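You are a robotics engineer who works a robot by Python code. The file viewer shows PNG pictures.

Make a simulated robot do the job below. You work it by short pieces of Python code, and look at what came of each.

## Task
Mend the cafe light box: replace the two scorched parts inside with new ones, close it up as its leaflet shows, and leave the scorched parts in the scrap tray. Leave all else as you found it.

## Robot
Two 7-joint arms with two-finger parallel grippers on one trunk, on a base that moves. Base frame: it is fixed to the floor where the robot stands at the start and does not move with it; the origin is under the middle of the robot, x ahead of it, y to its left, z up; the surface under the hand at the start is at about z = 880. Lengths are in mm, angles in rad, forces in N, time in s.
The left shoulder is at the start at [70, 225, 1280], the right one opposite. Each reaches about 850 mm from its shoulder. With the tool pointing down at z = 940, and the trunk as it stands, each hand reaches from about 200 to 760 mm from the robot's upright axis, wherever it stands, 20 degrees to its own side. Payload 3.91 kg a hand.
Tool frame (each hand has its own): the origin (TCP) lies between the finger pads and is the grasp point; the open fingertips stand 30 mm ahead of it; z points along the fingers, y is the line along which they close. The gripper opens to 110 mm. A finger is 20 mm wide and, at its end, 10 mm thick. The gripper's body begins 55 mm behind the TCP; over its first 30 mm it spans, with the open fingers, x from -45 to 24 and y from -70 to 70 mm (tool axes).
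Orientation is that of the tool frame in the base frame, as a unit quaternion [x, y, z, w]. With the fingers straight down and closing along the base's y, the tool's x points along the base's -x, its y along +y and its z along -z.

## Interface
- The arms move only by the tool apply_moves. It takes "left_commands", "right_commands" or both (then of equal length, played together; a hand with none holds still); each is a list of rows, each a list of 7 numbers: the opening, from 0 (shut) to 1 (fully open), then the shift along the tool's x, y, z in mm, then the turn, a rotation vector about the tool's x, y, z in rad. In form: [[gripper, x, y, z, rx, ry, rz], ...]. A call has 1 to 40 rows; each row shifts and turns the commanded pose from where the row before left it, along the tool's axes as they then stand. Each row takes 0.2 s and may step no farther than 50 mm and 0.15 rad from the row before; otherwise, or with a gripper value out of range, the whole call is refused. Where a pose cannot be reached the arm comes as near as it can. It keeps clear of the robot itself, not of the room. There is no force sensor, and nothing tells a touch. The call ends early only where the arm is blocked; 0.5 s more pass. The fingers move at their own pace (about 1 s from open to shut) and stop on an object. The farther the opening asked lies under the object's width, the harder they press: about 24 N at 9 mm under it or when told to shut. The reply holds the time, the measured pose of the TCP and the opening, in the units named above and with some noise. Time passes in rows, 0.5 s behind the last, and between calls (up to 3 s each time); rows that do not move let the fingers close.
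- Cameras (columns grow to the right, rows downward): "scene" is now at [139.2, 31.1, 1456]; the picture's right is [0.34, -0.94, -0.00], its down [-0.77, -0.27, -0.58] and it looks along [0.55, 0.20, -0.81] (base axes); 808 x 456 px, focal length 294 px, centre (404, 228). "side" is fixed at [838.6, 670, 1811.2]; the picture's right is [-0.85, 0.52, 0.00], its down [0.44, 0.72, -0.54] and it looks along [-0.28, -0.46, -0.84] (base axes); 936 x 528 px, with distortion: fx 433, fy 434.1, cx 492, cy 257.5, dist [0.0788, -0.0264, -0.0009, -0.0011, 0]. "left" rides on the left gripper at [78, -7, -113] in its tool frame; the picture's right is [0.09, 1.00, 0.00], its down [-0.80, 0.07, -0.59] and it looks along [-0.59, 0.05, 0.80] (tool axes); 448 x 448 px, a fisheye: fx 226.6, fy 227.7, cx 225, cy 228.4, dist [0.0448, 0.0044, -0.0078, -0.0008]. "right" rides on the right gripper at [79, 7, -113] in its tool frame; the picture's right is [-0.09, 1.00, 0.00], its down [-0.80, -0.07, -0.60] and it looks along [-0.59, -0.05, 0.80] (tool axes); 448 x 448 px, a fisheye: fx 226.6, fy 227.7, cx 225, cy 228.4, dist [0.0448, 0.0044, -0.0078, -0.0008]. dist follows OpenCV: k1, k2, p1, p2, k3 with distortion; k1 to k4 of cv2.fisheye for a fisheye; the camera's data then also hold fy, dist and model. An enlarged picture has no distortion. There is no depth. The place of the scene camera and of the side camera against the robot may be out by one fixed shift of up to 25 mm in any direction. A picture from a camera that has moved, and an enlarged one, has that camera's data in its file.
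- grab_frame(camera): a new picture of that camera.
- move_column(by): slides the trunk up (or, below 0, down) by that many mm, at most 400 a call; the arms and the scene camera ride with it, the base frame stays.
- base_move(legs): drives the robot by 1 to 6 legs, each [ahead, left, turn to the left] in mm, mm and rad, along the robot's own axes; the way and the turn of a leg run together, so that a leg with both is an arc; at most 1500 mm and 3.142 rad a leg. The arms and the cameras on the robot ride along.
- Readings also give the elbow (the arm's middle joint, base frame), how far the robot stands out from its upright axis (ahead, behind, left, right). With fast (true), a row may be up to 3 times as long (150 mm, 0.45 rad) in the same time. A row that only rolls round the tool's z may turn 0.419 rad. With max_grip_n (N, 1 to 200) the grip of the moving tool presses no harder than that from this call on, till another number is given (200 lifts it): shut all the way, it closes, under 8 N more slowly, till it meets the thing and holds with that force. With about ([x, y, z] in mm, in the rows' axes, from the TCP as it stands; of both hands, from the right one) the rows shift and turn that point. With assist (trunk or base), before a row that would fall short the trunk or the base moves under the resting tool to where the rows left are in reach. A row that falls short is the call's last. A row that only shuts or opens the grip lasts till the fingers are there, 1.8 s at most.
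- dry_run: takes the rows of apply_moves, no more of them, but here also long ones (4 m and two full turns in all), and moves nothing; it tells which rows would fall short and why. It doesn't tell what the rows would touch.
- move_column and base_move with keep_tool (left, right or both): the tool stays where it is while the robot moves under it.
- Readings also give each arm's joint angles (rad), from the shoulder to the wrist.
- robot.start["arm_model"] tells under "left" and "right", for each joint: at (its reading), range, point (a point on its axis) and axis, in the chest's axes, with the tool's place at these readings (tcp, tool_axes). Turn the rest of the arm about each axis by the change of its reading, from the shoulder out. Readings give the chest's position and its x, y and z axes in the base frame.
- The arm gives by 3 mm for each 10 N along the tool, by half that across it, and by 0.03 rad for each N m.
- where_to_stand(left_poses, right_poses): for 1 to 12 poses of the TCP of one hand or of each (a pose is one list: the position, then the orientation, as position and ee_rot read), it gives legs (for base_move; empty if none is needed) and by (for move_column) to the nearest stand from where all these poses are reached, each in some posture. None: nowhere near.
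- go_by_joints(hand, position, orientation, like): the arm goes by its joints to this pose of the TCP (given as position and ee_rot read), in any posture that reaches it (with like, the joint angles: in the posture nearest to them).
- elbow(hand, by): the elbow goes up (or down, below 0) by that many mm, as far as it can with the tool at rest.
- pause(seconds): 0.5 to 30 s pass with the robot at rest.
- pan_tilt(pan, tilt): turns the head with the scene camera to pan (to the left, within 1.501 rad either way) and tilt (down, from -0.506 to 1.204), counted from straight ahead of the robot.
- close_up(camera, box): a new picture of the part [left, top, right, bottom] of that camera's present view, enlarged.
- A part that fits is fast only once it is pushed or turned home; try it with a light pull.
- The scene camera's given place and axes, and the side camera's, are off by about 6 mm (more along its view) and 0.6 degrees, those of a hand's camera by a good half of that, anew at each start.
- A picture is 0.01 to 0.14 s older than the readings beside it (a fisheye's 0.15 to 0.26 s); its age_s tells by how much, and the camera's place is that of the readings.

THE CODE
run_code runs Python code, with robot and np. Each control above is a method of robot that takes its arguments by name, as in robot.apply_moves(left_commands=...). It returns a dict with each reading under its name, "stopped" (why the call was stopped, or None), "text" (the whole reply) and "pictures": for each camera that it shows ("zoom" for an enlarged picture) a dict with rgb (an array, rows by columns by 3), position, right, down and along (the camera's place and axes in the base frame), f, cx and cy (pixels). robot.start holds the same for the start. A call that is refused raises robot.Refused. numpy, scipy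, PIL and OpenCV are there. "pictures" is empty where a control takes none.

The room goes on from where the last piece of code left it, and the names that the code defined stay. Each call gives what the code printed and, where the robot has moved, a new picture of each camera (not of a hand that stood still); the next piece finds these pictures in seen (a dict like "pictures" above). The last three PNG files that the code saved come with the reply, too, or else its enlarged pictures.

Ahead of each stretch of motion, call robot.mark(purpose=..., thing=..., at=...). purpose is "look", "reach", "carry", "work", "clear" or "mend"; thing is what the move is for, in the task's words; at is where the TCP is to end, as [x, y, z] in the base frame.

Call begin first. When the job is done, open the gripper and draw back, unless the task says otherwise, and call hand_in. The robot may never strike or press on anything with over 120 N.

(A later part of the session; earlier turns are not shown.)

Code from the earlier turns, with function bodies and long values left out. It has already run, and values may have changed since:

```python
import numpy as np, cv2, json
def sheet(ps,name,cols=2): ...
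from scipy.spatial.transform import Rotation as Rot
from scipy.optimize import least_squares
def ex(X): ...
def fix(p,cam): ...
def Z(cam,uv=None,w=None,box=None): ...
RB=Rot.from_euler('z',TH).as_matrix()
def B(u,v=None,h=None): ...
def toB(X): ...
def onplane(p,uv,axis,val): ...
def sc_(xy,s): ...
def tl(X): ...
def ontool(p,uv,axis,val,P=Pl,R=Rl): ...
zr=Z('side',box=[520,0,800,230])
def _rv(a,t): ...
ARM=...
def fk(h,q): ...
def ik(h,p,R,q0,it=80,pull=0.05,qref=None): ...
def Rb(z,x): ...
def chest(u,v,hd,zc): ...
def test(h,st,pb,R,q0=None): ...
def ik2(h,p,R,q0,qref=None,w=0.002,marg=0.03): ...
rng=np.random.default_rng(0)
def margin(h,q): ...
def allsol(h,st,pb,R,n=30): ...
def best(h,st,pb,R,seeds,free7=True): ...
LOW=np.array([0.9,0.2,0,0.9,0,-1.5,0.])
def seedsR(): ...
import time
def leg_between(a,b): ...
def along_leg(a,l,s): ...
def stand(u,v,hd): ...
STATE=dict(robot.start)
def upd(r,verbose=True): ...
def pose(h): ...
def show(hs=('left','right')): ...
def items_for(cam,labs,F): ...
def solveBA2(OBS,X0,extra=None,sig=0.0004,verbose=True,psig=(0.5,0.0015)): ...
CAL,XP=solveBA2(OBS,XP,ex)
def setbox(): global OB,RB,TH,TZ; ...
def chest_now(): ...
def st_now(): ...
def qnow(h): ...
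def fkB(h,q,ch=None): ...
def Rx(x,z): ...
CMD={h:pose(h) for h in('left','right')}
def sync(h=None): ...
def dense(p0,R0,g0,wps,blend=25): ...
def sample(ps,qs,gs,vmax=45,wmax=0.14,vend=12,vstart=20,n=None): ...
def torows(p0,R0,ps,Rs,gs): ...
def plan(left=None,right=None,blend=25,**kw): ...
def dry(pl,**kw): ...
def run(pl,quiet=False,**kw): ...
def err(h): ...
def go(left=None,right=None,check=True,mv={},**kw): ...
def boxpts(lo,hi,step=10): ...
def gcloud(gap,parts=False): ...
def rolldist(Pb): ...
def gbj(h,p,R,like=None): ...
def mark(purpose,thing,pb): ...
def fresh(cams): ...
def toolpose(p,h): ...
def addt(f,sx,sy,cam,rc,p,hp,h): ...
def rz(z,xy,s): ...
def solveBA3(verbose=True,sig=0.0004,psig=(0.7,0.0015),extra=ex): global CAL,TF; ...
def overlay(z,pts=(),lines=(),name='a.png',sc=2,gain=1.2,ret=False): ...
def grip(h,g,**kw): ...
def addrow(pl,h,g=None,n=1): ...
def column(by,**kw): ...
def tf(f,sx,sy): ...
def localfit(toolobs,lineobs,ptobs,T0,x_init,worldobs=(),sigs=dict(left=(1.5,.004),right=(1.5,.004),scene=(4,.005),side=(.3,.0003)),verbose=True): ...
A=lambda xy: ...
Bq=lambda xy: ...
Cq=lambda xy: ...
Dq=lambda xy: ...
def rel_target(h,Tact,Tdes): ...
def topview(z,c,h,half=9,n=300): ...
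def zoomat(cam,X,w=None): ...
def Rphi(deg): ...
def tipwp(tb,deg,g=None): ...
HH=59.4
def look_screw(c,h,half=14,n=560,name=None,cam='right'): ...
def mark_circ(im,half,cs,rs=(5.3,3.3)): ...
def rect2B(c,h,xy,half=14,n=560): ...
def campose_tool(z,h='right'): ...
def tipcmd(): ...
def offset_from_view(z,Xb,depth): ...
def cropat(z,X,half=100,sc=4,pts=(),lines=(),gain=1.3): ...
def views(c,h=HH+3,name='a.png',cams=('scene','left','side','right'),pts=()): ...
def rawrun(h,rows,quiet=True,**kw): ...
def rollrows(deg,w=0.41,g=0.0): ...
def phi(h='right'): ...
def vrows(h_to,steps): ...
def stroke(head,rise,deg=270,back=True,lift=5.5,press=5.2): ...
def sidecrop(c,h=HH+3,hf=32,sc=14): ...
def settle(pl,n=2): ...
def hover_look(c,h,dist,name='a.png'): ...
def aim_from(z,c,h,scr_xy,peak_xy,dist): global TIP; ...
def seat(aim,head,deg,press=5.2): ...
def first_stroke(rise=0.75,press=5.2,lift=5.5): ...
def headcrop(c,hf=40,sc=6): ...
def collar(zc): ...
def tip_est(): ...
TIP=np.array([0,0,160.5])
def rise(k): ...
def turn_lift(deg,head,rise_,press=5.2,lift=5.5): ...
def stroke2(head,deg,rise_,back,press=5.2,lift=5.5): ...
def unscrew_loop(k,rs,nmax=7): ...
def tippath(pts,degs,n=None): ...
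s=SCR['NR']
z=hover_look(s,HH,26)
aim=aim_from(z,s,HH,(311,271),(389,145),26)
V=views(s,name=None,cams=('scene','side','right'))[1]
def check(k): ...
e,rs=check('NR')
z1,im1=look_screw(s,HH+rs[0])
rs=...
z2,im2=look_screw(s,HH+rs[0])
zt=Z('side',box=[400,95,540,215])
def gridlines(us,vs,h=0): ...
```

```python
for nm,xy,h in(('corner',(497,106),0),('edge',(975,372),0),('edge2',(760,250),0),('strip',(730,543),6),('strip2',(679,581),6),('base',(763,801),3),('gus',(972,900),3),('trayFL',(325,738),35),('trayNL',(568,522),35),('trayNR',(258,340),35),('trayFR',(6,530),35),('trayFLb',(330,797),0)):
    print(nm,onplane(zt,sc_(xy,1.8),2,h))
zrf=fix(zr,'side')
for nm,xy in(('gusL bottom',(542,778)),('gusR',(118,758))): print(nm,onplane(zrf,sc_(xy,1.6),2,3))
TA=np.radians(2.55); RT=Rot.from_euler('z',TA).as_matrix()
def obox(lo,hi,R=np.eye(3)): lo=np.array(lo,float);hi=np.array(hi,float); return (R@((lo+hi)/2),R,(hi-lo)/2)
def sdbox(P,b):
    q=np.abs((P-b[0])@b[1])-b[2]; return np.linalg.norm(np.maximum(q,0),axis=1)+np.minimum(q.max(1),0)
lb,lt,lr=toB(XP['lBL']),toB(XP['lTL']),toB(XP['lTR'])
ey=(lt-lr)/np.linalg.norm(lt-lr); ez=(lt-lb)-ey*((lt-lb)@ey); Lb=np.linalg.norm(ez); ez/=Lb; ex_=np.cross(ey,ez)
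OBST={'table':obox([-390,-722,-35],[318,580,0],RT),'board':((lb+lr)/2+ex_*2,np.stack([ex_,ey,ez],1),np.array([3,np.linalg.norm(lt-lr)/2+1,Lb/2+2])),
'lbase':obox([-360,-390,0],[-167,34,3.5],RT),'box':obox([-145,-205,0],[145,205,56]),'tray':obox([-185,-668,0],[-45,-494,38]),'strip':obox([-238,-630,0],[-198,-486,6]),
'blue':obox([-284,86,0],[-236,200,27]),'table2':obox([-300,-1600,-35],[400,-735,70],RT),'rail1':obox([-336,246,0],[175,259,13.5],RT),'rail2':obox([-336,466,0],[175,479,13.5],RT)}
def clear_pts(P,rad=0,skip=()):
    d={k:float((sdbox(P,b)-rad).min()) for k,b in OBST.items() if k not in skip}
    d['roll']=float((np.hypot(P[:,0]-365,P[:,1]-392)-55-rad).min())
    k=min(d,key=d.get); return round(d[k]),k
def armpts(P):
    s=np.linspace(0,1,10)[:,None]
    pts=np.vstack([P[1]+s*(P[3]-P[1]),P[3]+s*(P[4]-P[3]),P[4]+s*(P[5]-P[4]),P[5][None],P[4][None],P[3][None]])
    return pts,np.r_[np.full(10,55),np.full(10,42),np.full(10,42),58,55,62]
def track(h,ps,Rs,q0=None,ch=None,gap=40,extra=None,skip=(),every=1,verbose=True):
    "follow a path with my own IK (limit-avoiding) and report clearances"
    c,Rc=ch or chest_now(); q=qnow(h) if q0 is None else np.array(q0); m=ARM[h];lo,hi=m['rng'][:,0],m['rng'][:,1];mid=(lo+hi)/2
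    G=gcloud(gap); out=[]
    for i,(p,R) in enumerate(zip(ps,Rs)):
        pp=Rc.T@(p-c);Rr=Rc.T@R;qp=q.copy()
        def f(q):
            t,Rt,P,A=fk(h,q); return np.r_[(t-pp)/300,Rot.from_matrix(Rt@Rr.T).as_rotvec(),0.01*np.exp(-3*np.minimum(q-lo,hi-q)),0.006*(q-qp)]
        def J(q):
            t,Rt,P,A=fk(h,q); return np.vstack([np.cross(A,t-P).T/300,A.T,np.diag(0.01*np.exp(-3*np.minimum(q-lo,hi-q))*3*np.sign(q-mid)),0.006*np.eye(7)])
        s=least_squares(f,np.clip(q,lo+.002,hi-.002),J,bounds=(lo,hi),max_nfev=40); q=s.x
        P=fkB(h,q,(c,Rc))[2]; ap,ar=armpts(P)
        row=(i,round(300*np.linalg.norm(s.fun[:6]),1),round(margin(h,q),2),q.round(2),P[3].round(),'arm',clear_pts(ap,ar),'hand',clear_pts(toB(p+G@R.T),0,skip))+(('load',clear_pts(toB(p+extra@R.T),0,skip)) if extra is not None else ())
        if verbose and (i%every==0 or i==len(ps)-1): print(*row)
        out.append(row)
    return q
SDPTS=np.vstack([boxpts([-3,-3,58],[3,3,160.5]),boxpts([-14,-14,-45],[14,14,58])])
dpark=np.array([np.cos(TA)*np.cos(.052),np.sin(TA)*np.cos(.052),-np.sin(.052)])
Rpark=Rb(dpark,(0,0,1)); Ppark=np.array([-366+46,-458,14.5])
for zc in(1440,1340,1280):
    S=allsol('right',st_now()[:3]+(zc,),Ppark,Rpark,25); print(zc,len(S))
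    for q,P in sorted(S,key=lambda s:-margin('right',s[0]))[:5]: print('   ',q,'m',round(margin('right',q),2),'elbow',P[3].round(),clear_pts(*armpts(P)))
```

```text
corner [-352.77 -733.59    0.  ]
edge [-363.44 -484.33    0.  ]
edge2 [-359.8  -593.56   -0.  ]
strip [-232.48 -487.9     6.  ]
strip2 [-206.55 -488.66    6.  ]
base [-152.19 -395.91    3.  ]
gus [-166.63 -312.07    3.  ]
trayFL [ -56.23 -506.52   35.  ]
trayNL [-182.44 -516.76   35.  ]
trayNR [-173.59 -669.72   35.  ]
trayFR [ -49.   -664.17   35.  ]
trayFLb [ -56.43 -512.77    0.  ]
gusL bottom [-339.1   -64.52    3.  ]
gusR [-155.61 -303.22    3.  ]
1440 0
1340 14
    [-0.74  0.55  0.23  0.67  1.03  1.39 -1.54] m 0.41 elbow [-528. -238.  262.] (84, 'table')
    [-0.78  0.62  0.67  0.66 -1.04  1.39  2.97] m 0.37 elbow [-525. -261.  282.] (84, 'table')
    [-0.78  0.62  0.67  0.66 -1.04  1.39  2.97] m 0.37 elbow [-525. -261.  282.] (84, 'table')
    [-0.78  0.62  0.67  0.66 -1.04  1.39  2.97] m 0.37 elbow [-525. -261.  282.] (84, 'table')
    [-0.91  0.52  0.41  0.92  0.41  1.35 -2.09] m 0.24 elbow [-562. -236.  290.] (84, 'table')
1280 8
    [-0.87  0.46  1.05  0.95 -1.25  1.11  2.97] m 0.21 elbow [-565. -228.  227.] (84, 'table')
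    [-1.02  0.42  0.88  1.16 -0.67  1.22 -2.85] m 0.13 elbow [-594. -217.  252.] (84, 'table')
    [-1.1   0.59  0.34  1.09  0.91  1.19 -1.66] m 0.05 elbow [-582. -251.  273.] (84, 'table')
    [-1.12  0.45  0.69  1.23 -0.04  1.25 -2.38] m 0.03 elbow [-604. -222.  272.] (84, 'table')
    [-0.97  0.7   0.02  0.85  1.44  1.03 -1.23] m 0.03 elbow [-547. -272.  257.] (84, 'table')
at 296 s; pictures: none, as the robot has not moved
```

```python
def Rnotch(psi,theta):
    "fingers along heading psi, closing vertically, camera on the left; pitched down by theta about the box's v axis"
    z=np.array([np.cos(psi),np.sin(psi),0]); x=np.array([-np.sin(psi),np.cos(psi),0])
    return RB@Rot.from_euler('y',theta).as_matrix()@np.stack([x,np.cross(z,x),z],1)
UP=np.array([2.1,.3,-2.1,1.7,-1,.4,0.]); UPL=np.array([2.1,.3,-2.1,1.7,1,.4,0.]); OUT=np.array([.5,1.6,-1.,2,-1,0,0]); OUTL=np.array([.8,1,-1.6,2,.7,0,0])
def tab(h,st,items,seeds):
    for nm,pb,R in items:
        res=[best(h,st,pb,R,[sd]) for sd in seeds]; res=sorted(res,key=lambda r:-r[0]); m,q,P=res[0]
        print('  ',h[0],nm,'m %.2f'%m,q,'elbow',P[3].round(),clear_pts(*armpts(P)),'| others',[round(r[0],2) for r in res[1:]])
for zc in(1340,1400):
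    st=st_now()[:3]+(zc,); print(zc)
    tab('left',st,[('frame',(0,188,83),Rphi(180)),('frame up',(0,400,130),Rphi(180)),('rack',(-50,623,55),Rphi(180)),('notch',(-115,0,52),Rnotch(-.52,.21)),('hold',(-150,450,130),Rnotch(-.52,.05)),('blue',(-260,142,36),Rphi(90))],[UPL,OUTL,LOW])
    tab('right',st,[('frame',(0,-188,83),Rphi(180)),('frame up',(0,24,130),Rphi(180)),('rack',(-50,247,55),Rphi(180)),('drv',(-75,110,45),Rphi(90)),('blue',(-260,142,36),Rphi(90)),('led',(84,-326,33),Rphi(90)),('tray',(-115,-585,45),Rphi(90))],[UP,OUT,LOW])
```

```text
1340
   l frame m 0.42 [ 1.68  0.12 -2.11  1.5  -1.05  0.14 -3.38] elbow [-107.  416.  485.] (159, 'box') | others [0.11, 0.11]
   l frame up m 0.34 [ 1.84  0.73 -2.17  1.76 -1.12  0.12  2.51] elbow [-187.  582.  514.] (252, 'roll') | others [np.float64(-0.11), np.float64(-1.58)]
   l rack m 0.38 [ 1.55  1.22 -2.04  1.52 -1.09  0.02  1.82] elbow [-301.  663.  451.] (191, 'table') | others [0.17, np.float64(-1.43)]
   l notch m 0.53 [-0.05  0.13 -1.34  1.55  0.75 -0.05 -1.37] elbow [-416.  400.  162.] (1, 'blue') | others [0.53, 0.53]
   l hold m 0.39 [-0.53  1.46 -0.91  2.01  1.07  0.46 -0.6 ] elbow [-434.  676.  414.] (80, 'table') | others [0.39, 0.36]
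   l blue m 0.32 [ 1.46 -0.08 -2.12  2.03 -1.13 -0.33  2.02] elbow [-108.  355.  419.] (60, 'board') | others [0.23, 0.23]
   r frame m 0.33 [ 1.69  1.12 -2.11  1.71 -1.13 -0.01  2.19] elbow [-221. -323.  469.] (125, 'board') | others [0.33, 0.08]
   r frame up m 0.37 [ 1.85  0.57 -2.16  1.82 -1.09  0.12  2.83] elbow [-119. -204.  523.] (156, 'board') | others [0.37, np.float64(-0.13)]
   r rack m 0.30 [ 1.55 -0.1  -2.05  1.39 -1.1   0.07  3.13] elbow [-87.  -6. 448.] (132, 'board') | others [0.3, 0.19]
   r drv m 0.43 [ 1.58  0.34 -2.12  1.82 -1.04 -0.11 -1.64] elbow [ -87. -136.  455.] (102, 'board') | others [0.43, 0.17]
   r blue m 0.37 [ 1.48  0.04 -2.17  2.14 -1.1  -0.39 -1.06] elbow [-83. -49. 423.] (57, 'board') | others [0.37, 0.27]
   r led m 0.42 [ 1.44  0.9  -2.05  0.9  -1.05  0.28 -3.  ] elbow [-172. -282.  426.] (99, 'board') | others [0.42, 0.38]
   r tray m 0.51 [ 0.51  0.7   0.92  0.67  0.67 -1.49 -0.13] elbow [-251. -268.  278.] (-38, 'board') | others [0.44, np.float64(-0.18)]
1400
   l frame m 0.42 [ 1.49  0.11 -2.08  1.36 -1.05  0.03 -3.48] elbow [-107.  412.  490.] (159, 'box') | others [0.27, 0.27]
   l frame up m 0.39 [ 1.64  0.72 -2.11  1.66 -1.08  0.01  2.45] elbow [-178.  578.  530.] (252, 'roll') | others [0.12, np.float64(-1.62)]
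   l rack m 0.49 [ 1.32  1.15 -1.93  1.39 -0.97 -0.    1.78] elbow [-285.  653.  480.] (191, 'table') | others [0.33, np.float64(-1.59)]
   l notch m 0.47 [-0.02  0.07 -1.36  1.3   0.76  0.07 -1.23] elbow [-407.  382.  221.] (1, 'blue') | others [0.47, 0.47]
   l hold m 0.55 [-0.54  1.23 -0.81  1.81  0.92  0.57 -0.64] elbow [-466.  656.  417.] (80, 'table') | others [0.55, 0.4]
   l blue m 0.40 [-0.15  0.31 -1.1   1.95  0.13 -1.61 -0.64] elbow [-442.  452.  233.] (63, 'board') | others [0.4, 0.34]
   r frame m 0.43 [ 1.45  1.07 -2.01  1.59 -1.03 -0.07  2.14] elbow [-210. -315.  495.] (139, 'board') | others [0.43, 0.24]
   r frame up m 0.40 [ 1.65  0.56 -2.12  1.72 -1.06 -0.    2.76] elbow [-110. -200.  534.] (156, 'board') | others [0.4, 0.11]
   r rack m 0.30 [ 1.35 -0.1  -2.01  1.22 -1.11 -0.07  2.98] elbow [-96.  -4. 448.] (136, 'box') | others [0.3, 0.23]
   r drv m 0.44 [ 1.38  0.33 -2.07  1.66 -1.02 -0.23 -1.78] elbow [ -94. -135.  457.] (102, 'board') | others [0.44, 0.34]
   r blue m 0.43 [-0.2   0.41 -1.09  2.03  0.44 -1.58  2.32] elbow [-421. -174.  243.] (42, 'board') | others [0.37, 0.37]
   r led m 0.59 [ 0.58  0.23  0.49  0.83  0.62 -1.42  0.49] elbow [-202. -137.  290.] (-40, 'board') | others [0.51, 0.51]
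   r tray m 0.50 [ 0.41  0.73  0.99  0.53 -0.   -1.35  0.47] elbow [-274. -276.  332.] (-17, 'board') | others [0.31, 0.31]
at 296 s; pictures: none, as the robot has not moved
```

```python
def resync(h,w=1.0):
    "take the mean of the reading and the hand camera's pose as the commanded pose (only in free air)"
    p1,R1=pose(h); p2,R2=toolpose(robot.grab_frame(camera=h)['pictures'][h],h)
    p=(p1+p2)/2; R=Rot.from_matrix([R1,R2]).mean().as_matrix()
    d=Rot.from_matrix(R@CMD[h][1].T).as_rotvec(); print(h,'resync',((p-CMD[h][0])@RB).round(1),(d@RB*1000).round(1))
    CMD[h]=(CMD[h][0]+(p-CMD[h][0])*w,Rot.from_rotvec(d*w).as_matrix()@CMD[h][1])
resync('right',0.9); resync('left',0.5)
def jwps(h,qt,n=6,q0=None,g=None):
    q0=qnow(h) if q0 is None else q0; out=[]
    for s in np.linspace(0,1,n+1)[1:-1]:
        t,R,P=fkB(h,q0*(1-s)+np.array(qt)*s); out.append((B(t),RB@R,g))
    return out
def Rpitch(yaw,pitch,roll=0):
    "fingers along heading yaw, pitched down; camera up (or forward when pointing down)"
    z=np.array([np.cos(yaw)*np.cos(pitch),np.sin(yaw)*np.cos(pitch),-np.sin(pitch)]); x=np.array([np.cos(yaw)*np.sin(pitch),np.sin(yaw)*np.sin(pitch),np.cos(pitch)])
    return Rb(z,x)@Rot.from_euler('z',roll).as_matrix()
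t0=toB(CMD['right'][0])
wr=[(B(t0+[3,-5,45]),Rphi(85),None),(B(-70,-400,300),Rphi(50),None),(B(-130,-540,290),Rpitch(0.3,1.3),None),(B(-250,-560,230),Rpitch(0.15,0.8),None),(B(-345,-500,165),Rpitch(TA,0.25),None)]
pl=plan(right=wr,blend=45)
q=track('right',pl['right']['ps'],pl['right']['Rs'],gap=32,extra=SDPTS,every=2); dry(pl)
mL,qL,P=best('left',st_now(),(0,188,83+40+100),Rphi(0),[UPL*[1,1,1,1,-1,1,1]],False); print(mL,qL)
wl=jwps('left',qL)+[(B(0,188,223),Rphi(0),0.42)]
for w in wl: print(toB(w[0]).round(),(RB.T@w[1])[:,2].round(2),(RB.T@w[1])[:,0].round(2))
pl2=plan(left=wl,blend=30); q=track('left',pl2['left']['ps'],pl2['left']['Rs'],gap=48,every=4); dry(pl2)
```

```text
right resync [ 1.8 -0.2 -0.5] [ 0.8  0.1 23.2]
left resync [ 0.9 -0.2  2.1] [-1.6  0.6  0.9]
0 0.1 0.0 [ 1.3   1.48 -1.44  2.11 -1.46 -0.09 -2.41] [-317. -364.  552.] arm (153, 'board') hand (68, 'board') load (39, 'box')
2 14.4 0.0 [ 2.46  1.52 -2.57  1.93 -1.47  0.   -2.39] [-334. -367.  572.] arm (178, 'board') hand (80, 'board') load (89, 'box')
4 29.2 0.0 [ 2.45  1.51 -2.57  1.62 -1.47  0.04 -2.45] [-332. -366.  573.] arm (189, 'board') hand (86, 'board') load (98, 'board')
6 33.6 0.0 [ 2.48  1.55 -2.57  1.32 -1.47  0.08 -2.51] [-339. -368.  566.] arm (186, 'board') hand (82, 'board') load (93, 'board')
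8 0.1 0.18 [ 1.    1.79 -1.19  1.36 -1.28  0.27 -2.4 ] [-400. -368.  595.] arm (185, 'board') hand (91, 'board') load (98, 'tray')
10 0.0 0.6 [ 0.8   1.94 -1.31  1.33 -0.87  0.56 -2.18] [-424. -360.  628.] arm (192, 'board') hand (114, 'board') load (92, 'tray')
12 0.0 0.47 [ 1.11  2.1  -1.82  1.39 -0.42  0.69 -2.08] [-487. -345.  618.] arm (194, 'board') hand (114, 'board') load (79, 'tray')
14 0.0 0.33 [ 1.44  2.24 -2.2   1.33 -0.13  0.83 -2.09] [-539. -324.  573.] arm (220, 'board') hand (120, 'board') load (74, 'tray')
16 0.0 0.12 [ 1.75  2.44 -2.36  1.26 -0.13  0.99 -2.28] [-583. -284.  509.] arm (225, 'board') hand (99, 'board') load (78, 'tray')
18 0.1 0.0 [ 1.92  2.56 -2.39  1.15 -0.22  1.14 -2.43] [-593. -257.  465.] arm (214, 'table') hand (87, 'board') load (83, 'tray')
19 0.2 0.0 [ 1.93  2.57 -2.49  1.12  0.03  1.2  -2.27] [-593. -255.  460.] arm (208, 'table') hand (85, 'board') load (83, 'board')
dry 20 rows: right hand would fall short: row 3, 4, 5, 6, 7, 8, 9, 20 (row 3: joint 3, 5 at its end (1 is at the shoulder); short by 46.0 mm and 0.122 rad; another posture of the arm reaches the last pose; with assist the robot looks for a place from which the rows are in reach)
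0.4213077773893592 [ 1.8   0.13 -2.13  1.58 -1.04  0.23 -0.18]
[-58. 306. 226.] [ 0.7  -0.59 -0.41] [-0.17  0.43 -0.89]
[-56. 233. 200.] [ 0.45 -0.74 -0.51] [ 0.15  0.62 -0.77]
[-56. 189. 180.] [ 0.2  -0.73 -0.65] [ 0.51  0.65 -0.57]
[-47. 173. 172.] [ 0.03 -0.58 -0.82] [ 0.8   0.51 -0.33]
[-26. 176. 184.] [-0.04 -0.32 -0.95] [ 0.96  0.26 -0.12]
[ -0. 188. 223.] [ 0.  0. -1.] [1. 0. 0.]
0 0.0 0.22 [ 0.85  1.49 -1.95  2.3   0.65 -0.23  0.9 ] [-394.  678.  530.] arm (249, 'rail2') hand (177, 'rail2')
4 0.0 0.34 [ 0.82  1.28 -1.74  2.17  0.25 -0.14  0.65] [-345.  665.  489.] arm (234, 'rail2') hand (142, 'box')
8 0.0 0.48 [ 0.93  1.06 -1.67  2.03 -0.17 -0.07  0.38] [-286.  638.  462.] arm (230, 'box') hand (99, 'box')
12 0.0 0.63 [ 1.1   0.82 -1.67  1.88 -0.57 -0.04  0.13] [-220.  595.  461.] arm (221, 'box') hand (77, 'box')
16 0.0 0.59 [ 1.37  0.54 -1.8   1.72 -0.88  0.01 -0.06] [-151.  532.  506.] arm (241, 'box') hand (81, 'box')
20 0.0 0.44 [ 1.72  0.22 -2.05  1.61 -1.03  0.17 -0.15] [-112.  445.  597.] arm (245, 'board') hand (123, 'box')
22 0.0 0.41 [ 1.79  0.14 -2.11  1.58 -1.06  0.22 -0.19] [-111.  420.  618.] arm (245, 'board') hand (137, 'box')
dry 23 rows: every row is in reach
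at 296 s; pictures: scene, side
```

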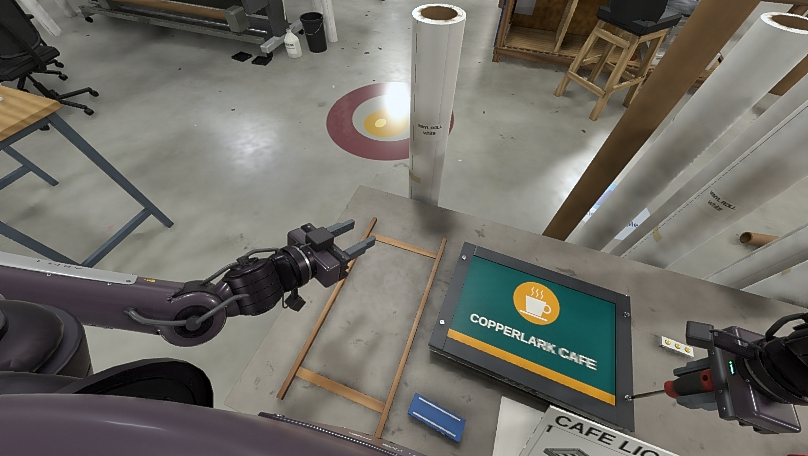

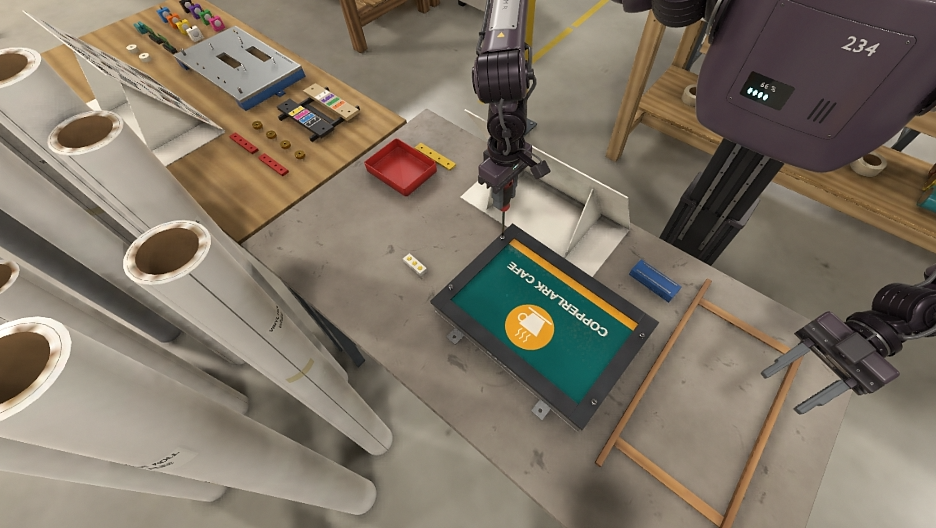

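```python
Ppre=np.array([-345,-490,165.]); Rpre=Rpitch(TA,0.2)
mR,qR,P=best('right',st_now(),Ppre,Rpre,[np.array([-0.74,0.55,0.23,0.67,1.03,1.39,-1.54])],False); print(mR,qR,P[3])
q0=qnow('right')
for s in np.linspace(0,1,9):
    t,Rr,P=fkB('right',q0*(1-s)+qR*s); print('   ',t.round(),Rr[:,2].round(2),Rr[:,0].round(2),P[3].round(),clear_pts(t+gcloud(32)@Rr.T),clear_pts(t+SDPTS@Rr.T))
cands={
'a':[(B(t0+[3,-5,40]),Rphi(85),None),(B(-50,-380,275),Rpitch(0,1.25,-0.9),None),(B(-130,-540,250),Rpitch(0,0.9,-0.4),None),(B(-250,-560,200),Rpitch(0,0.5,-.1),None),(B(Ppre),Rpre,None)],
'b':[(B(t0+[3,-5,35]),Rphi(88),None),(B(-60,-380,250),Rpitch(0,1.1,-1.1),None),(B(-130,-520,200),Rpitch(0,0.7,-0.6),None),(B(-250,-540,170),Rpitch(0,0.35,-.2),None),(B(Ppre),Rpre,None)]}
for k,wr in cands.items():
    pl=plan(right=wr,blend=35); print(k)
    q=track('right',pl['right']['ps'],pl['right']['Rs'],gap=32,extra=SDPTS,every=2); dry(pl)
```

```text
0.11387711599022032 [-1.04  0.72  0.12  0.81  1.23  1.12 -1.32] [-551.93 -277.55  431.07]
    [ -94. -191.  231.] [ 0. -0. -1.] [-0.01  1.   -0.  ] [-319. -363.  538.] (51, 'board') (14, 'box')
    [ -39. -129.  198.] [ 0.11  0.34 -0.94] [0.27 0.9  0.35] [-309. -357.  509.] (91, 'board') (-9, 'box')
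    [ 17. -98. 180.] [ 0.28  0.58 -0.77] [0.48 0.61 0.64] [-312. -349.  475.] (92, 'box') (-1, 'box')
    [  61. -114.  164.] [ 0.51  0.66 -0.55] [0.56 0.23 0.8 ] [-329. -341.  442.] (77, 'box') (17, 'box')
    [  73. -178.  144.] [ 0.73  0.59 -0.35] [ 0.5  -0.1   0.86] [-359. -331.  415.] (59, 'box') (45, 'box')
    [  35. -273.  120.] [ 0.89  0.42 -0.2 ] [ 0.35 -0.31  0.89] [-400. -320.  397.] (67, 'box') (37, 'box')
    [ -58. -372.  108.] [ 0.97  0.23 -0.12] [ 0.19 -0.34  0.92] [-449. -307.  392.] (31, 'board') (83, 'table')
    [-193. -450.  121.] [ 0.99  0.1  -0.11] [ 0.13 -0.21  0.97] [-502. -294.  403.] (-1, 'board') (46, 'board')
    [-345. -491.  165.] [ 0.98  0.04 -0.2 ] [0.2  0.01 0.98] [-551. -279.  431.] (78, 'board') (75, 'board')
a
0 0.1 0.0 [ 1.27  1.48 -1.41  2.11 -1.46 -0.09 -2.41] [-319. -364.  552.] arm (153, 'board') hand (68, 'board') load (39, 'box')
2 0.1 0.15 [ 1.09  1.67 -1.22  2.03 -1.32 -0.04 -2.42] [-370. -370.  573.] arm (161, 'board') hand (77, 'board') load (76, 'box')
4 0.0 0.44 [ 0.8   1.82 -1.07  1.9  -1.03  0.05 -2.39] [-399. -366.  610.] arm (153, 'board') hand (78, 'board') load (112, 'board')
6 0.0 0.61 [ 0.77  1.95 -1.23  1.78 -0.7   0.19 -2.31] [-425. -358.  635.] arm (127, 'board') hand (59, 'board') load (96, 'board')
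8 0.0 0.54 [ 0.85  2.03 -1.53  1.63 -0.36  0.37 -2.2 ] [-450. -352.  638.] arm (120, 'board') hand (58, 'board') load (85, 'tray')
10 0.0 0.53 [ 1.01  2.04 -1.89  1.47  0.02  0.53 -2.01] [-468. -351.  620.] arm (146, 'board') hand (86, 'board') load (82, 'tray')
12 0.0 0.23 [ 1.5   2.18 -2.34  1.33  0.18  0.71 -2.  ] [-525. -333.  559.] arm (183, 'board') hand (107, 'board') load (81, 'tray')
14 0.0 0.1 [ 1.87  2.46 -2.38  1.22 -0.1   0.97 -2.3 ] [-579. -280.  483.] arm (206, 'board') hand (104, 'board') load (85, 'tray')
16 0.2 0.0 [ 1.93  2.57 -2.49  1.16  0.05  1.17 -2.26] [-593. -255.  461.] arm (203, 'table') hand (80, 'board') load (82, 'board')
17 4.0 0.0 [ 1.95  2.57 -2.57  1.11  0.24  1.23 -2.12] [-591. -254.  455.] arm (202, 'table') hand (77, 'board') load (74, 'board')
dry 18 rows: every row is in reach
b
0 0.1 0.01 [ 1.22  1.49 -1.37  2.11 -1.45 -0.1  -2.45] [-322. -364.  551.] arm (150, 'board') hand (67, 'board') load (37, 'box')
2 0.0 0.33 [ 0.96  1.76 -1.2   2.07 -1.13 -0.06 -2.55] [-390. -369.  589.] arm (139, 'board') hand (60, 'board') load (74, 'box')
4 0.0 0.56 [ 0.8   1.93 -1.26  1.96 -0.69  0.02 -2.58] [-422. -360.  627.] arm (112, 'board') hand (52, 'board') load (95, 'board')
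6 0.0 0.57 [ 0.71  2.   -1.46  1.82 -0.24  0.17 -2.48] [-432. -354.  644.] arm (72, 'board') hand (19, 'board') load (73, 'board')
8 0.0 0.61 [ 0.71  1.96 -1.74  1.63  0.21  0.32 -2.27] [-429. -358.  632.] arm (70, 'board') hand (25, 'board') load (73, 'tray')
10 0.0 0.5 [ 0.67  1.8  -2.07  1.34  0.8   0.35 -1.85] [-402. -368.  596.] arm (111, 'board') hand (63, 'board') load (61, 'tray')
12 0.2 0.0 [-0.23  1.47 -1.71  0.92  1.47  0.01 -1.32] [-377. -366.  515.] arm (152, 'board') hand (78, 'board') load (67, 'tray')
14 0.1 0.11 [-1.03  1.02 -0.29  0.79  1.35  0.66 -1.31] [-494. -329.  462.] arm (186, 'table') hand (91, 'board') load (80, 'tray')
16 0.2 0.09 [-1.06  0.77  0.07  0.84  1.23  1.03 -1.36] [-544. -290.  441.] arm (197, 'table') hand (77, 'board') load (80, 'board')
17 0.1 0.1 [-1.05  0.71  0.14  0.83  1.2   1.12 -1.35] [-554. -278.  434.] arm (202, 'table') hand (77, 'board') load (74, 'board')
dry 18 rows: every row is in reach
at 296 s; pictures: scene, side
```

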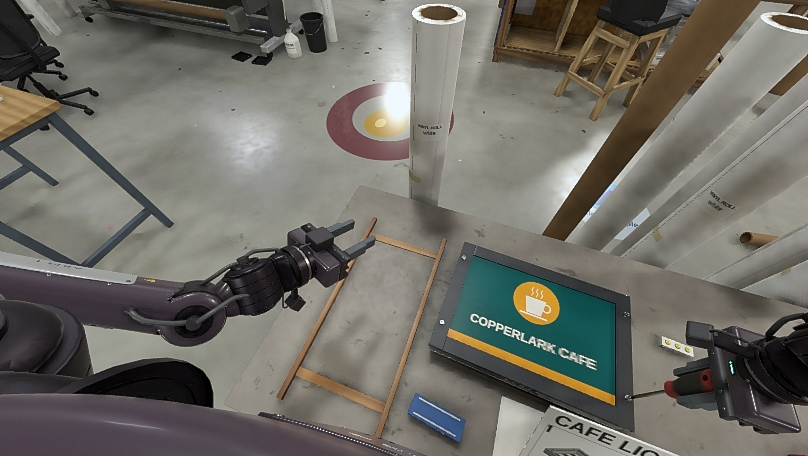

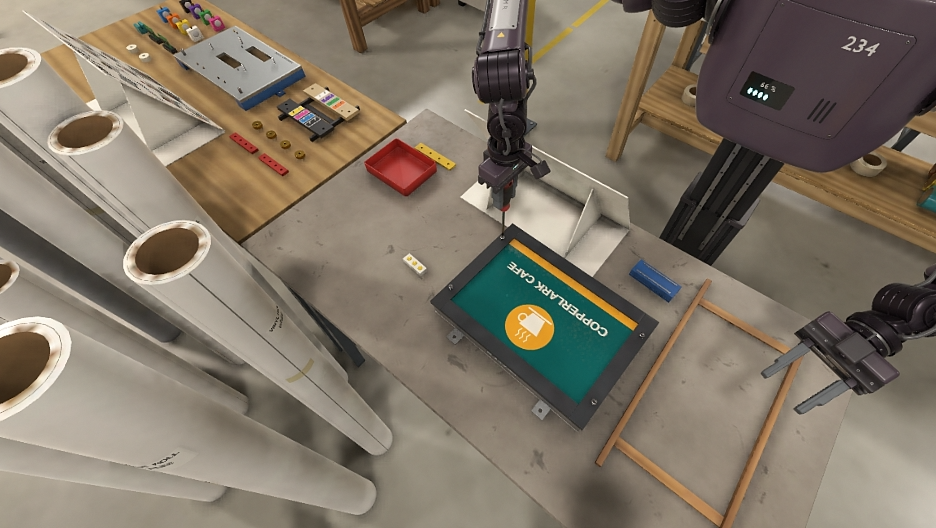

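```python
cands['c']=[(B(t0+[3,-5,38]),Rphi(88),None),(B(-40,-390,260),Rpitch(0,1.15,-1.05),None),(B(-110,-560,215),Rpitch(0,0.72,-0.55),None),(B(-240,-565,170),Rpitch(0,0.35,-.2),None),(B(Ppre),Rpre,None)]
for k in('a','c'):
    pl=plan(right=cands[k]+[(B(Ppark+[-10,0,135]),Rpark,None),(B(Ppark+[0,0,100]),Rpark,None)],blend=35); print(k)
    if k=='c': q=track('right',pl['right']['ps'],pl['right']['Rs'],gap=32,extra=SDPTS,every=2)
    dry(pl)
```

```text
a
dry 20 rows: right hand would fall short: row 18, 19 (row 18: joint 2, 3 at its end (1 is at the shoulder); short by 28.0 mm and 0.105 rad; another posture of the arm reaches the last pose; with assist the robot looks for a place from which the rows are in reach)
c
0 0.1 0.01 [ 1.26  1.49 -1.4   2.11 -1.46 -0.1  -2.45] [-320. -364.  551.] arm (152, 'board') hand (68, 'board') load (38, 'box')
2 0.0 0.25 [ 1.03  1.71 -1.21  2.03 -1.22 -0.05 -2.54] [-379. -370.  580.] arm (151, 'board') hand (72, 'board') load (78, 'box')
4 0.0 0.61 [ 0.83  1.85 -1.18  1.88 -0.85  0.04 -2.55] [-406. -365.  612.] arm (133, 'board') hand (73, 'board') load (109, 'table')
6 0.0 0.62 [ 0.75  1.94 -1.35  1.73 -0.44  0.21 -2.46] [-422. -359.  631.] arm (98, 'board') hand (52, 'board') load (101, 'board')
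8 0.0 0.64 [ 0.78  1.93 -1.65  1.53  0.    0.39 -2.27] [-426. -360.  623.] arm (95, 'board') hand (61, 'board') load (90, 'tray')
10 0.0 0.52 [ 0.83  1.8  -2.05  1.23  0.61  0.48 -1.84] [-406. -368.  589.] arm (132, 'board') hand (100, 'board') load (80, 'tray')
12 0.1 0.04 [-0.2   1.43 -1.7   0.75  1.42  0.06 -1.18] [-378. -364.  503.] arm (164, 'board') hand (104, 'board') load (70, 'tray')
14 0.1 0.18 [-0.93  1.   -0.25  0.69  1.29  0.76 -1.29] [-487. -326.  448.] arm (183, 'table') hand (109, 'board') load (79, 'tray')
16 0.1 0.12 [-1.03  0.73  0.12  0.83  1.2   1.1  -1.37] [-549. -280.  431.] arm (192, 'table') hand (72, 'board') load (73, 'board')
18 0.0 0.3 [-0.85  0.56  0.25  0.79  1.02  1.33 -1.56] [-546. -242.  381.] arm (143, 'table') hand (31, 'board') load (39, 'board')
19 0.0 0.37 [-0.79  0.55  0.25  0.73  0.94  1.37 -1.63] [-536. -239.  370.] arm (129, 'table') hand (28, 'board') load (39, 'board')
dry 20 rows: right hand would fall short: row 18, 19 (row 18: joint 2, 3 at its end (1 is at the shoulder); short by 27.0 mm and 0.087 rad; another posture of the arm reaches the last pose; with assist the robot looks for a place from which the rows are in reach)
at 296 s; pictures: scene, side
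```

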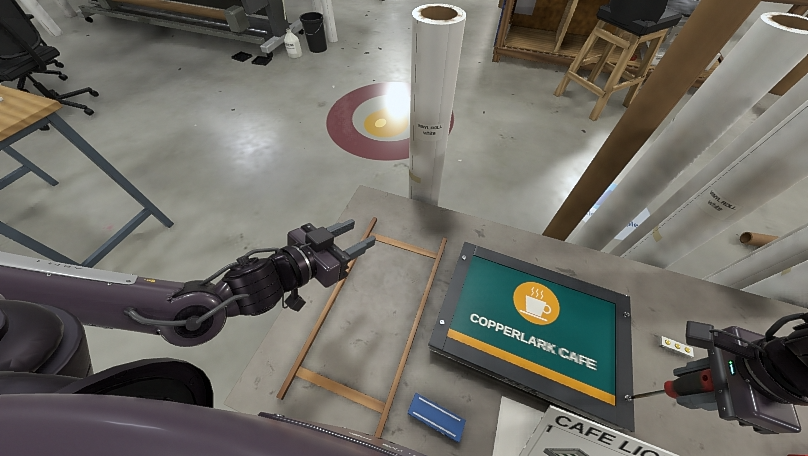

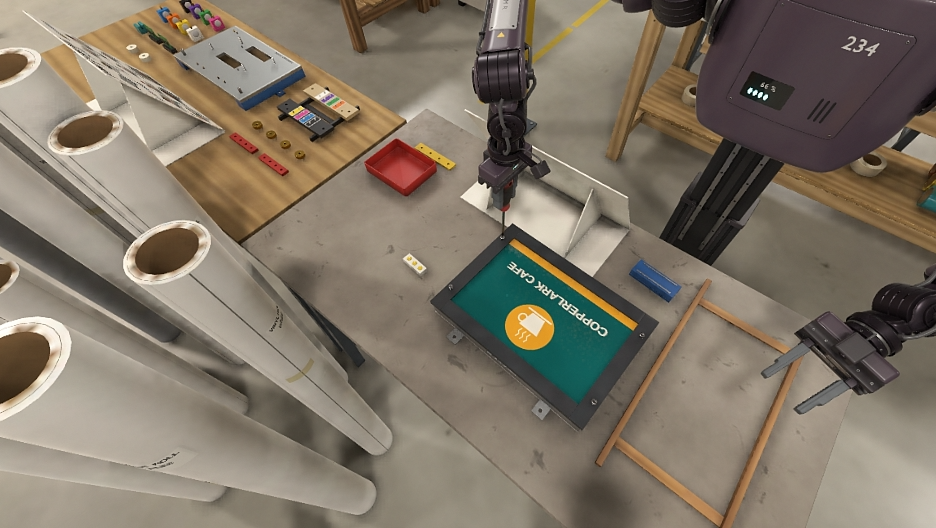

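```python
MIR=np.array([1.8,2.3,-2.2,1.1,0,1.2,-2.2])
for u0 in(-462,-560):
  for zc in(1340,1280,1230):
    for v in(-458,-690):
        pp=np.array([-366+46+(-458-v)*0.0445,v,14.5])
        m,q,P=best('right',(u0,151,0.054,zc),pp,Rpark,[MIR],False); print(u0,zc,v,round(m,2),q,P[3].round())
```

```text
-462 1340 -458 -0.06 [ 2.3   2.57 -2.49  0.79 -0.7   1.39 -3.  ] [-542. -252.  287.]
-462 1340 -690 -1.03 [ 2.48  2.28 -2.57  0.36 -0.24  1.38 -2.4 ] [-469. -309.  304.]
-462 1280 -458 -0.25 [ 2.17  2.57 -2.34  0.93 -0.83  1.36 -3.  ] [-563. -255.  252.]
-462 1280 -690 -0.73 [ 2.45  2.22 -2.57  0.32 -0.14  1.47 -2.25] [-464. -320.  259.]
-462 1230 -458 -0.23 [ 1.81  2.57 -2.57  1.33  0.62  1.15 -1.81] [-605. -254.  277.]
-462 1230 -690 -0.51 [ 2.44  2.16 -2.57  0.26 -0.07  1.55 -2.12] [-454. -330.  221.]
-560 1340 -458 -0.08 [ 2.37  2.57 -2.57  0.98 -0.3   1.17 -2.63] [-628. -250.  274.]
-560 1340 -690 -1.02 [ 2.62  2.24 -2.57  0.43 -0.43  1.2  -2.56] [-539. -315.  300.]
-560 1280 -458 -0.04 [ 2.1   2.57 -2.57  1.3   0.15  1.04 -2.22] [-671. -252.  262.]
-560 1280 -690 -0.72 [ 2.56  2.17 -2.57  0.43 -0.34  1.28 -2.41] [-539. -326.  258.]
-560 1230 -458 0.01 [ 1.93  2.55 -2.52  1.47  0.32  0.96 -2.06] [-690. -257.  251.]
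-560 1230 -690 -0.49 [ 2.52  2.11 -2.57  0.41 -0.25  1.34 -2.27] [-535. -335.  224.]
at 296 s; pictures: none, as the robot has not moved
```

```python
def jcheck(h,q0,q1,gap=32,extra=None,ch=None,n=21,verbose=True):
    pa=fkB(h,q0,ch)[0];pb=fkB(h,q1,ch)[0];e=pb-pa;worst=[];dev=0;low=1e9
    for s in np.linspace(0,1,n):
        t,Rr,P=fkB(h,q0*(1-s)+q1*s,ch); k=np.clip((t-pa)@e/(e@e),0,1); dev=max(dev,np.linalg.norm(t-pa-k*e)); low=min(low,t[2])
        c=[clear_pts(t+gcloud(gap)@Rr.T),clear_pts(*armpts(P))]+([clear_pts(t+extra@Rr.T)] if extra is not None else []); worst.append(min(c))
        if verbose and round(s*(n-1))%4==0: print('   ',t.round(),Rr[:,2].round(2),P[3].round(),c)
    print('min clearance',min(worst),'dev',round(dev),'sink',round(min(pa[2],pb[2])-low))
wr=[(B(t0+[3,-5,38]),Rphi(88),None),(B(-45,-390,270),Rpitch(0,1.15,-1.05),None),(B(-130,-600,250),Rpitch(0,0.7,-0.5),None)]
pl=plan(right=wr,blend=35); q=track('right',pl['right']['ps'],pl['right']['Rs'],gap=32,extra=SDPTS,every=3); dry(pl)
for Pp in([-345,-520,185.],[-345,-560,200.]):
    mR,qR,P=best('right',st_now(),Pp,Rpre,[np.array([-0.74,0.55,0.23,0.67,1.03,1.39,-1.54])],False); print(mR,qR)
    jcheck('right',q,qR,extra=SDPTS)
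```

```text
0 0.1 0.01 [ 1.26  1.48 -1.41  2.11 -1.46 -0.1  -2.45] [-319. -364.  551.] arm (151, 'board') hand (67, 'board') load (37, 'box')
3 0.0 0.4 [ 0.91  1.8  -1.15  1.99 -1.07 -0.   -2.55] [-398. -367.  600.] arm (148, 'board') hand (72, 'board') load (109, 'board')
6 0.0 0.59 [ 0.75  1.97 -1.29  1.77 -0.52  0.21 -2.48] [-428. -356.  639.] arm (116, 'board') hand (58, 'board') load (102, 'board')
9 0.0 0.59 [ 0.83  1.97 -1.69  1.45  0.01  0.51 -2.23] [-439. -357.  627.] arm (139, 'board') hand (92, 'board') load (106, 'tray')
12 0.0 0.55 [ 1.    1.87 -2.01  1.15  0.38  0.65 -1.92] [-427. -365.  593.] arm (182, 'board') hand (142, 'board') load (111, 'tray')
dry 13 rows: every row is in reach
0.16312990668204297 [-0.99  0.73  0.21  0.7   1.22  1.22 -1.24]
    [-130. -600.  250.] [ 0.76 -0.   -0.64] [-427. -365.  593.] [(142, 'board'), (182, 'board'), (111, 'tray')]
    [  -8. -513.  254.] [ 0.8   0.29 -0.52] [-364. -370.  563.] [(123, 'board'), (121, 'board'), (167, 'table')]
    [  28. -428.  220.] [ 0.8   0.49 -0.34] [-342. -361.  500.] [(100, 'board'), (47, 'board'), (161, 'table')]
    [ -17. -406.  180.] [ 0.84  0.51 -0.17] [-373. -343.  437.] [(65, 'board'), (16, 'board'), (145, 'board')]
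    [-143. -451.  153.] [ 0.94  0.33 -0.11] [-448. -317.  405.] [(24, 'board'), (69, 'board'), (71, 'board')]
    [-345. -521.  185.] [ 0.98  0.04 -0.2 ] [-541. -282.  425.] [(108, 'board'), (219, 'table'), (107, 'board')]
min clearance (16, 'board') dev 247 sink 31
0.3080116586259952 [-0.84  0.76  0.36  0.5   1.07  1.45 -1.25]
    [-130. -600.  250.] [ 0.76 -0.   -0.64] [-427. -365.  593.] [(142, 'board'), (182, 'board'), (111, 'tray')]
    [  -1. -526.  276.] [ 0.81  0.28 -0.51] [-364. -370.  564.] [(143, 'board'), (138, 'board'), (192, 'table')]
    [  45. -457.  261.] [ 0.81  0.49 -0.32] [-338. -362.  505.] [(135, 'board'), (81, 'board'), (202, 'board')]
    [   4. -450.  226.] [ 0.85  0.51 -0.15] [-361. -345.  442.] [(95, 'board'), (52, 'board'), (162, 'board')]
    [-127. -501.  191.] [ 0.93  0.34 -0.1 ] [-426. -320.  403.] [(70, 'board'), (90, 'board'), (112, 'board')]
    [-345. -561.  200.] [ 0.98  0.04 -0.2 ] [-515. -288.  407.] [(147, 'board'), (226, 'table'), (127, 'tray')]
min clearance (52, 'board') dev 230 sink 14
at 296 s; pictures: scene, side
```

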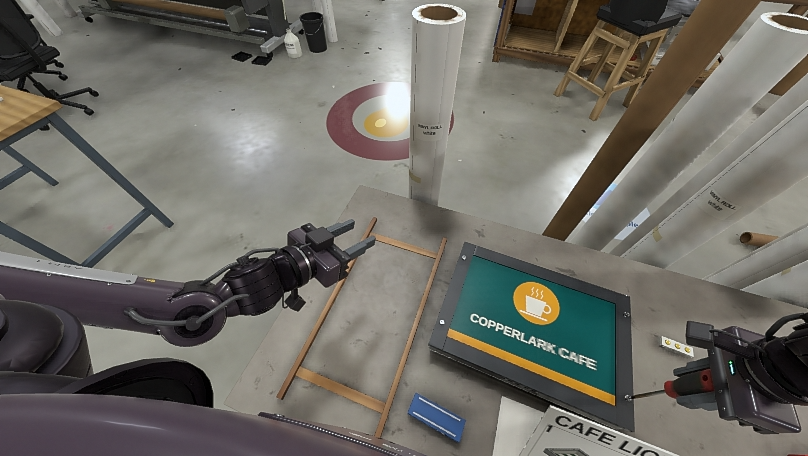

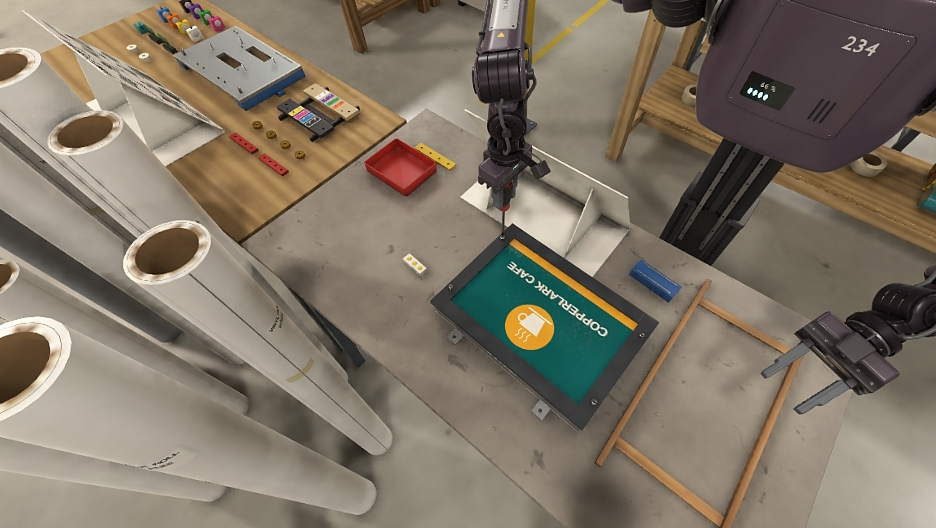

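```python
tail=[(B(Ppre),Rpre,None),(B(Ppark+[-10,0,135]),Rpark,None),(B(Ppark+[0,0,100]),Rpark,None)]
def handclear(p,gap,extra):
    G=gcloud(gap); return min(min(clear_pts(toB(a+G@R.T)),clear_pts(toB(a+extra@R.T)),clear_pts(toB(a+np.array([[0,0,-190.]])@R.T),58)) for a,R in list(zip(p['ps'],p['Rs']))[1:-3])
res=[];t_=time.time()
for i in range(60):
    w1=(B(t0+[20,-8,35]),Rphi(88),None)
    w2=(B(rng.uniform(30,130),rng.uniform(-420,-280),rng.uniform(220,290)),Rpitch(rng.uniform(-.2,.6),rng.uniform(.6,1.2),rng.uniform(-1.2,-.3)),None)
    w3=(B(rng.uniform(-20,140),rng.uniform(-620,-520),rng.uniform(190,300)),Rpitch(rng.uniform(-.3,.5),rng.uniform(.0,.6),rng.uniform(-.6,.4)),None)
    w4=(B(rng.uniform(-230,-120),rng.uniform(-620,-540),rng.uniform(140,200)),Rpitch(rng.uniform(-.1,.3),rng.uniform(.0,.3),rng.uniform(-.3,.3)),None)
    wr=[w1,w2,w3,w4]; pl=plan(right=wr+tail,blend=35)
    hc=handclear(pl['right'],32,SDPTS)
    if hc[0]<35 or len(pl['right']['rows'])>40: continue
    tx=robot.dry_run(right_commands=pl['right']['rows'])['text']; ok=tx.startswith('every')
    res.append((ok,len(pl['right']['rows']),hc,wr,tx[:90]))
    if time.time()-t_>100: break
for r_ in res: print(r_[0],r_[1],r_[2],r_[4][28:])
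```

```text
True 32 (47, 'box') 
False 30 (45, 'box')  row 14, 15, 16, 27, 28 (row 14: the arm is stretched; short b
False 30 (50, 'box')  row 15, 16 (row 15: the arm is stretched; short by 33.0 mm an
False 27 (46, 'box')  row 18 (row 18: the arm is stretched; short by 42.0 mm and 0.
False 31 (44, 'box')  row 5, 25, 26, 27, 28 (row 5: joint 7 at its end (1 is at the
True 29 (45, 'box') 
True 29 (47, 'box') 
True 28 (51, 'box') 
True 26 (48, 'box') 
False 30 (47, 'box')  row 16 (row 16: the arm is stretched; short by 27.0 mm and 0.
False 27 (47, 'box')  row 14 (row 14: the arm is stretched; short by 14.0 mm and 0.
False 30 (51, 'box')  row 22, 23 (row 22: the arm is stretched; short by 10.0 mm an
False 27 (47, 'box')  row 18 (row 18: the arm is stretched; short by 23.0 mm and 0.
False 26 (48, 'box')  row 17, 18 (row 17: the arm is stretched; short by 12.0 mm an
False 27 (47, 'box')  row 20 (row 20: the arm is stretched; short by 39.0 mm and 0.
True 30 (47, 'box') 
True 26 (48, 'box') 
True 27 (51, 'box') 
False 29 (45, 'box')  row 21 (row 21: joint 5 at its end (1 is at the shoulder); sh
False 31 (50, 'box')  row 17, 18, 26, 27, 28 (row 17: the arm is stretched; short b
True 30 (48, 'box') 
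True 28 (45, 'box') 
False 29 (48, 'box')  row 21, 22, 23, 24, 25, 26, 27, 28, 29 (row 21: joint 3, 4 at
False 26 (52, 'box')  row 18, 19, 24, 25, 26 (row 18: joint 3, 7 at its end (1 is a
True 26 (50, 'box') 
True 29 (49, 'box') 
True 28 (50, 'box') 
False 31 (51, 'box')  row 6, 24, 28, 29, 30 (row 6: joint 3, 7 at its end (1 is at 
True 29 (46, 'box') 
False 30 (49, 'box')  row 21, 22, 23, 28, 29 (row 21: joint 3 at its end (1 is at t
True 30 (50, 'box') 
True 30 (48, 'box') 
True 30 (48, 'box') 
False 27 (44, 'box')  row 13, 14, 15 (row 13: the arm is stretched; short by 9.0 mm
True 30 (47, 'box') 
True 28 (38, 'box') 
False 30 (51, 'box')  row 16 (row 16: joint 4 at its end (1 is at the shoulder); sh
True 25 (51, 'box') 
True 27 (48, 'box') 
True 27 (46, 'box') 
True 25 (46, 'box') 
False 30 (48, 'box')  row 14, 15, 16, 20, 21, 22, 27 (row 14: the arm is stretched;
False 26 (47, 'box')  row 11, 12, 13 (row 11: the arm is stretched; short by 20.0 m
False 29 (48, 'box')  row 17 (row 17: the arm is stretched; short by 21.0 mm and 0.
True 29 (51, 'box') 
True 29 (44, 'box') 
True 25 (49, 'box') 
False 29 (46, 'box')  row 14, 15 (row 14: the arm is stretched; short by 6.0 mm and
False 28 (46, 'box')  row 15, 16 (row 15: the arm is stretched; short by 26.0 mm an
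True 28 (49, 'box') 
True 27 (47, 'box') 
False 30 (46, 'box')  row 16 (row 16: the arm is stretched; short by 4.0 mm and 0.0
False 28 (42, 'box')  row 16, 17 (row 16: the arm is stretched; short by 11.0 mm an
True 29 (45, 'box') 
False 28 (52, 'box')  row 14 (row 14: the arm is stretched; short by 39.0 mm and 0.
False 27 (49, 'box')  row 15, 16, 17, 18, 19, 20 (row 15: joint 3 at its end (1 is 
True 27 (49, 'box')
at 296 s; pictures: scene, side
```

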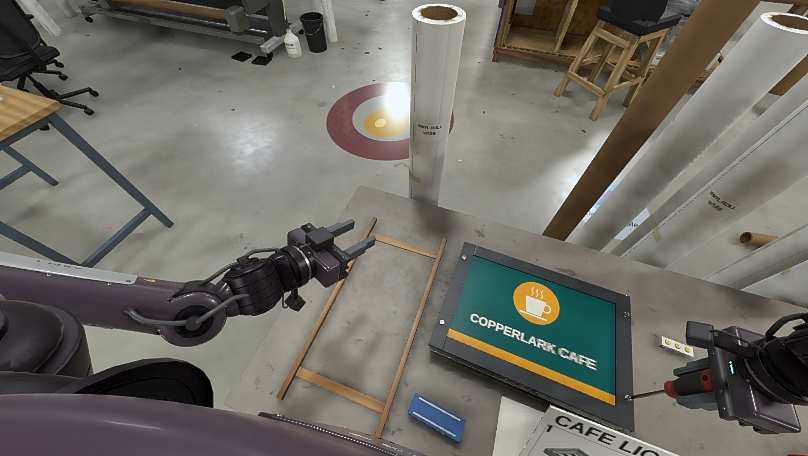

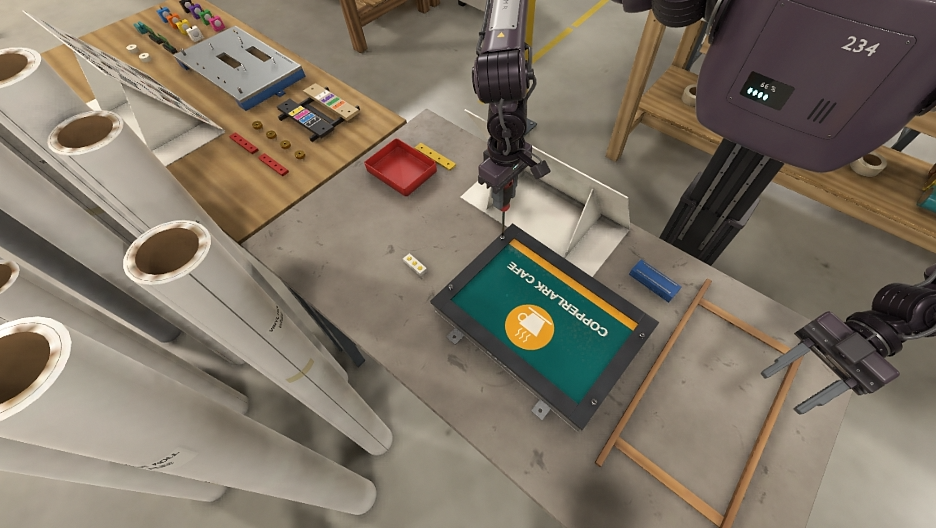

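```python
def worst_swivel(h,p,R,ch=None):
    "lowest clearance of the arm over all elbow positions (rough: wrist at joint 6)"
    S=fkB(h,qnow(h),ch)[2][1]; Wp=toB(p-R[:,2]*190); d=np.linalg.norm(Wp-S); a,b=300.,345.
    d=min(d,a+b-1); e=(Wp-S)/np.linalg.norm(Wp-S); x=(a*a-b*b+d*d)/(2*d); r=np.sqrt(max(a*a-x*x,0)); u=np.cross(e,[0,0,1]);u/=np.linalg.norm(u);w=np.cross(e,u)
    out=[]
    for t in np.linspace(0,2*np.pi,18,endpoint=False):
        E=S+e*x+r*(np.cos(t)*u+np.sin(t)*w); P=np.array([S,S,S,E,E+(Wp-E)*0.8,Wp,Wp]); out.append(clear_pts(*armpts(P)))
    return min(out)
good=[r_ for r_ in res if r_[0] and r_[1]<=27]
for k,g in enumerate(good):
    pl=plan(right=g[3]+tail[:1],blend=35); p=pl['right']
    print(k,g[1],min(worst_swivel('right',a,R) for a,R in list(zip(p['ps'],p['Rs']))[4:]),[toB(w[0]).round().tolist() for w in g[3][1:]])
```

```text
0 26 (-16, 'board') [[98.0, -323.0, 260.0], [80.0, -563.0, 229.0], [-213.0, -569.0, 180.0]]
1 26 (-20, 'board') [[60.0, -300.0, 255.0], [-7.0, -572.0, 239.0], [-153.0, -541.0, 173.0]]
2 27 (-20, 'board') [[32.0, -415.0, 288.0], [-5.0, -609.0, 234.0], [-187.0, -542.0, 148.0]]
3 26 (-18, 'board') [[83.0, -418.0, 279.0], [11.0, -552.0, 196.0], [-121.0, -573.0, 165.0]]
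4 25 (-21, 'board') [[31.0, -401.0, 277.0], [8.0, -545.0, 263.0], [-203.0, -546.0, 172.0]]
5 27 (-20, 'board') [[123.0, -363.0, 258.0], [17.0, -585.0, 217.0], [-221.0, -544.0, 178.0]]
6 27 (-23, 'board') [[61.0, -415.0, 231.0], [75.0, -534.0, 215.0], [-124.0, -585.0, 189.0]]
7 25 (-15, 'board') [[92.0, -326.0, 247.0], [-0.0, -566.0, 213.0], [-228.0, -586.0, 173.0]]
8 25 (-17, 'board') [[93.0, -378.0, 263.0], [-1.0, -542.0, 247.0], [-210.0, -554.0, 155.0]]
9 27 (-18, 'board') [[83.0, -321.0, 253.0], [7.0, -606.0, 260.0], [-199.0, -581.0, 190.0]]
10 27 (-16, 'board') [[109.0, -290.0, 269.0], [55.0, -534.0, 196.0], [-198.0, -573.0, 194.0]]
at 296 s; pictures: none, as the robot has not moved
```

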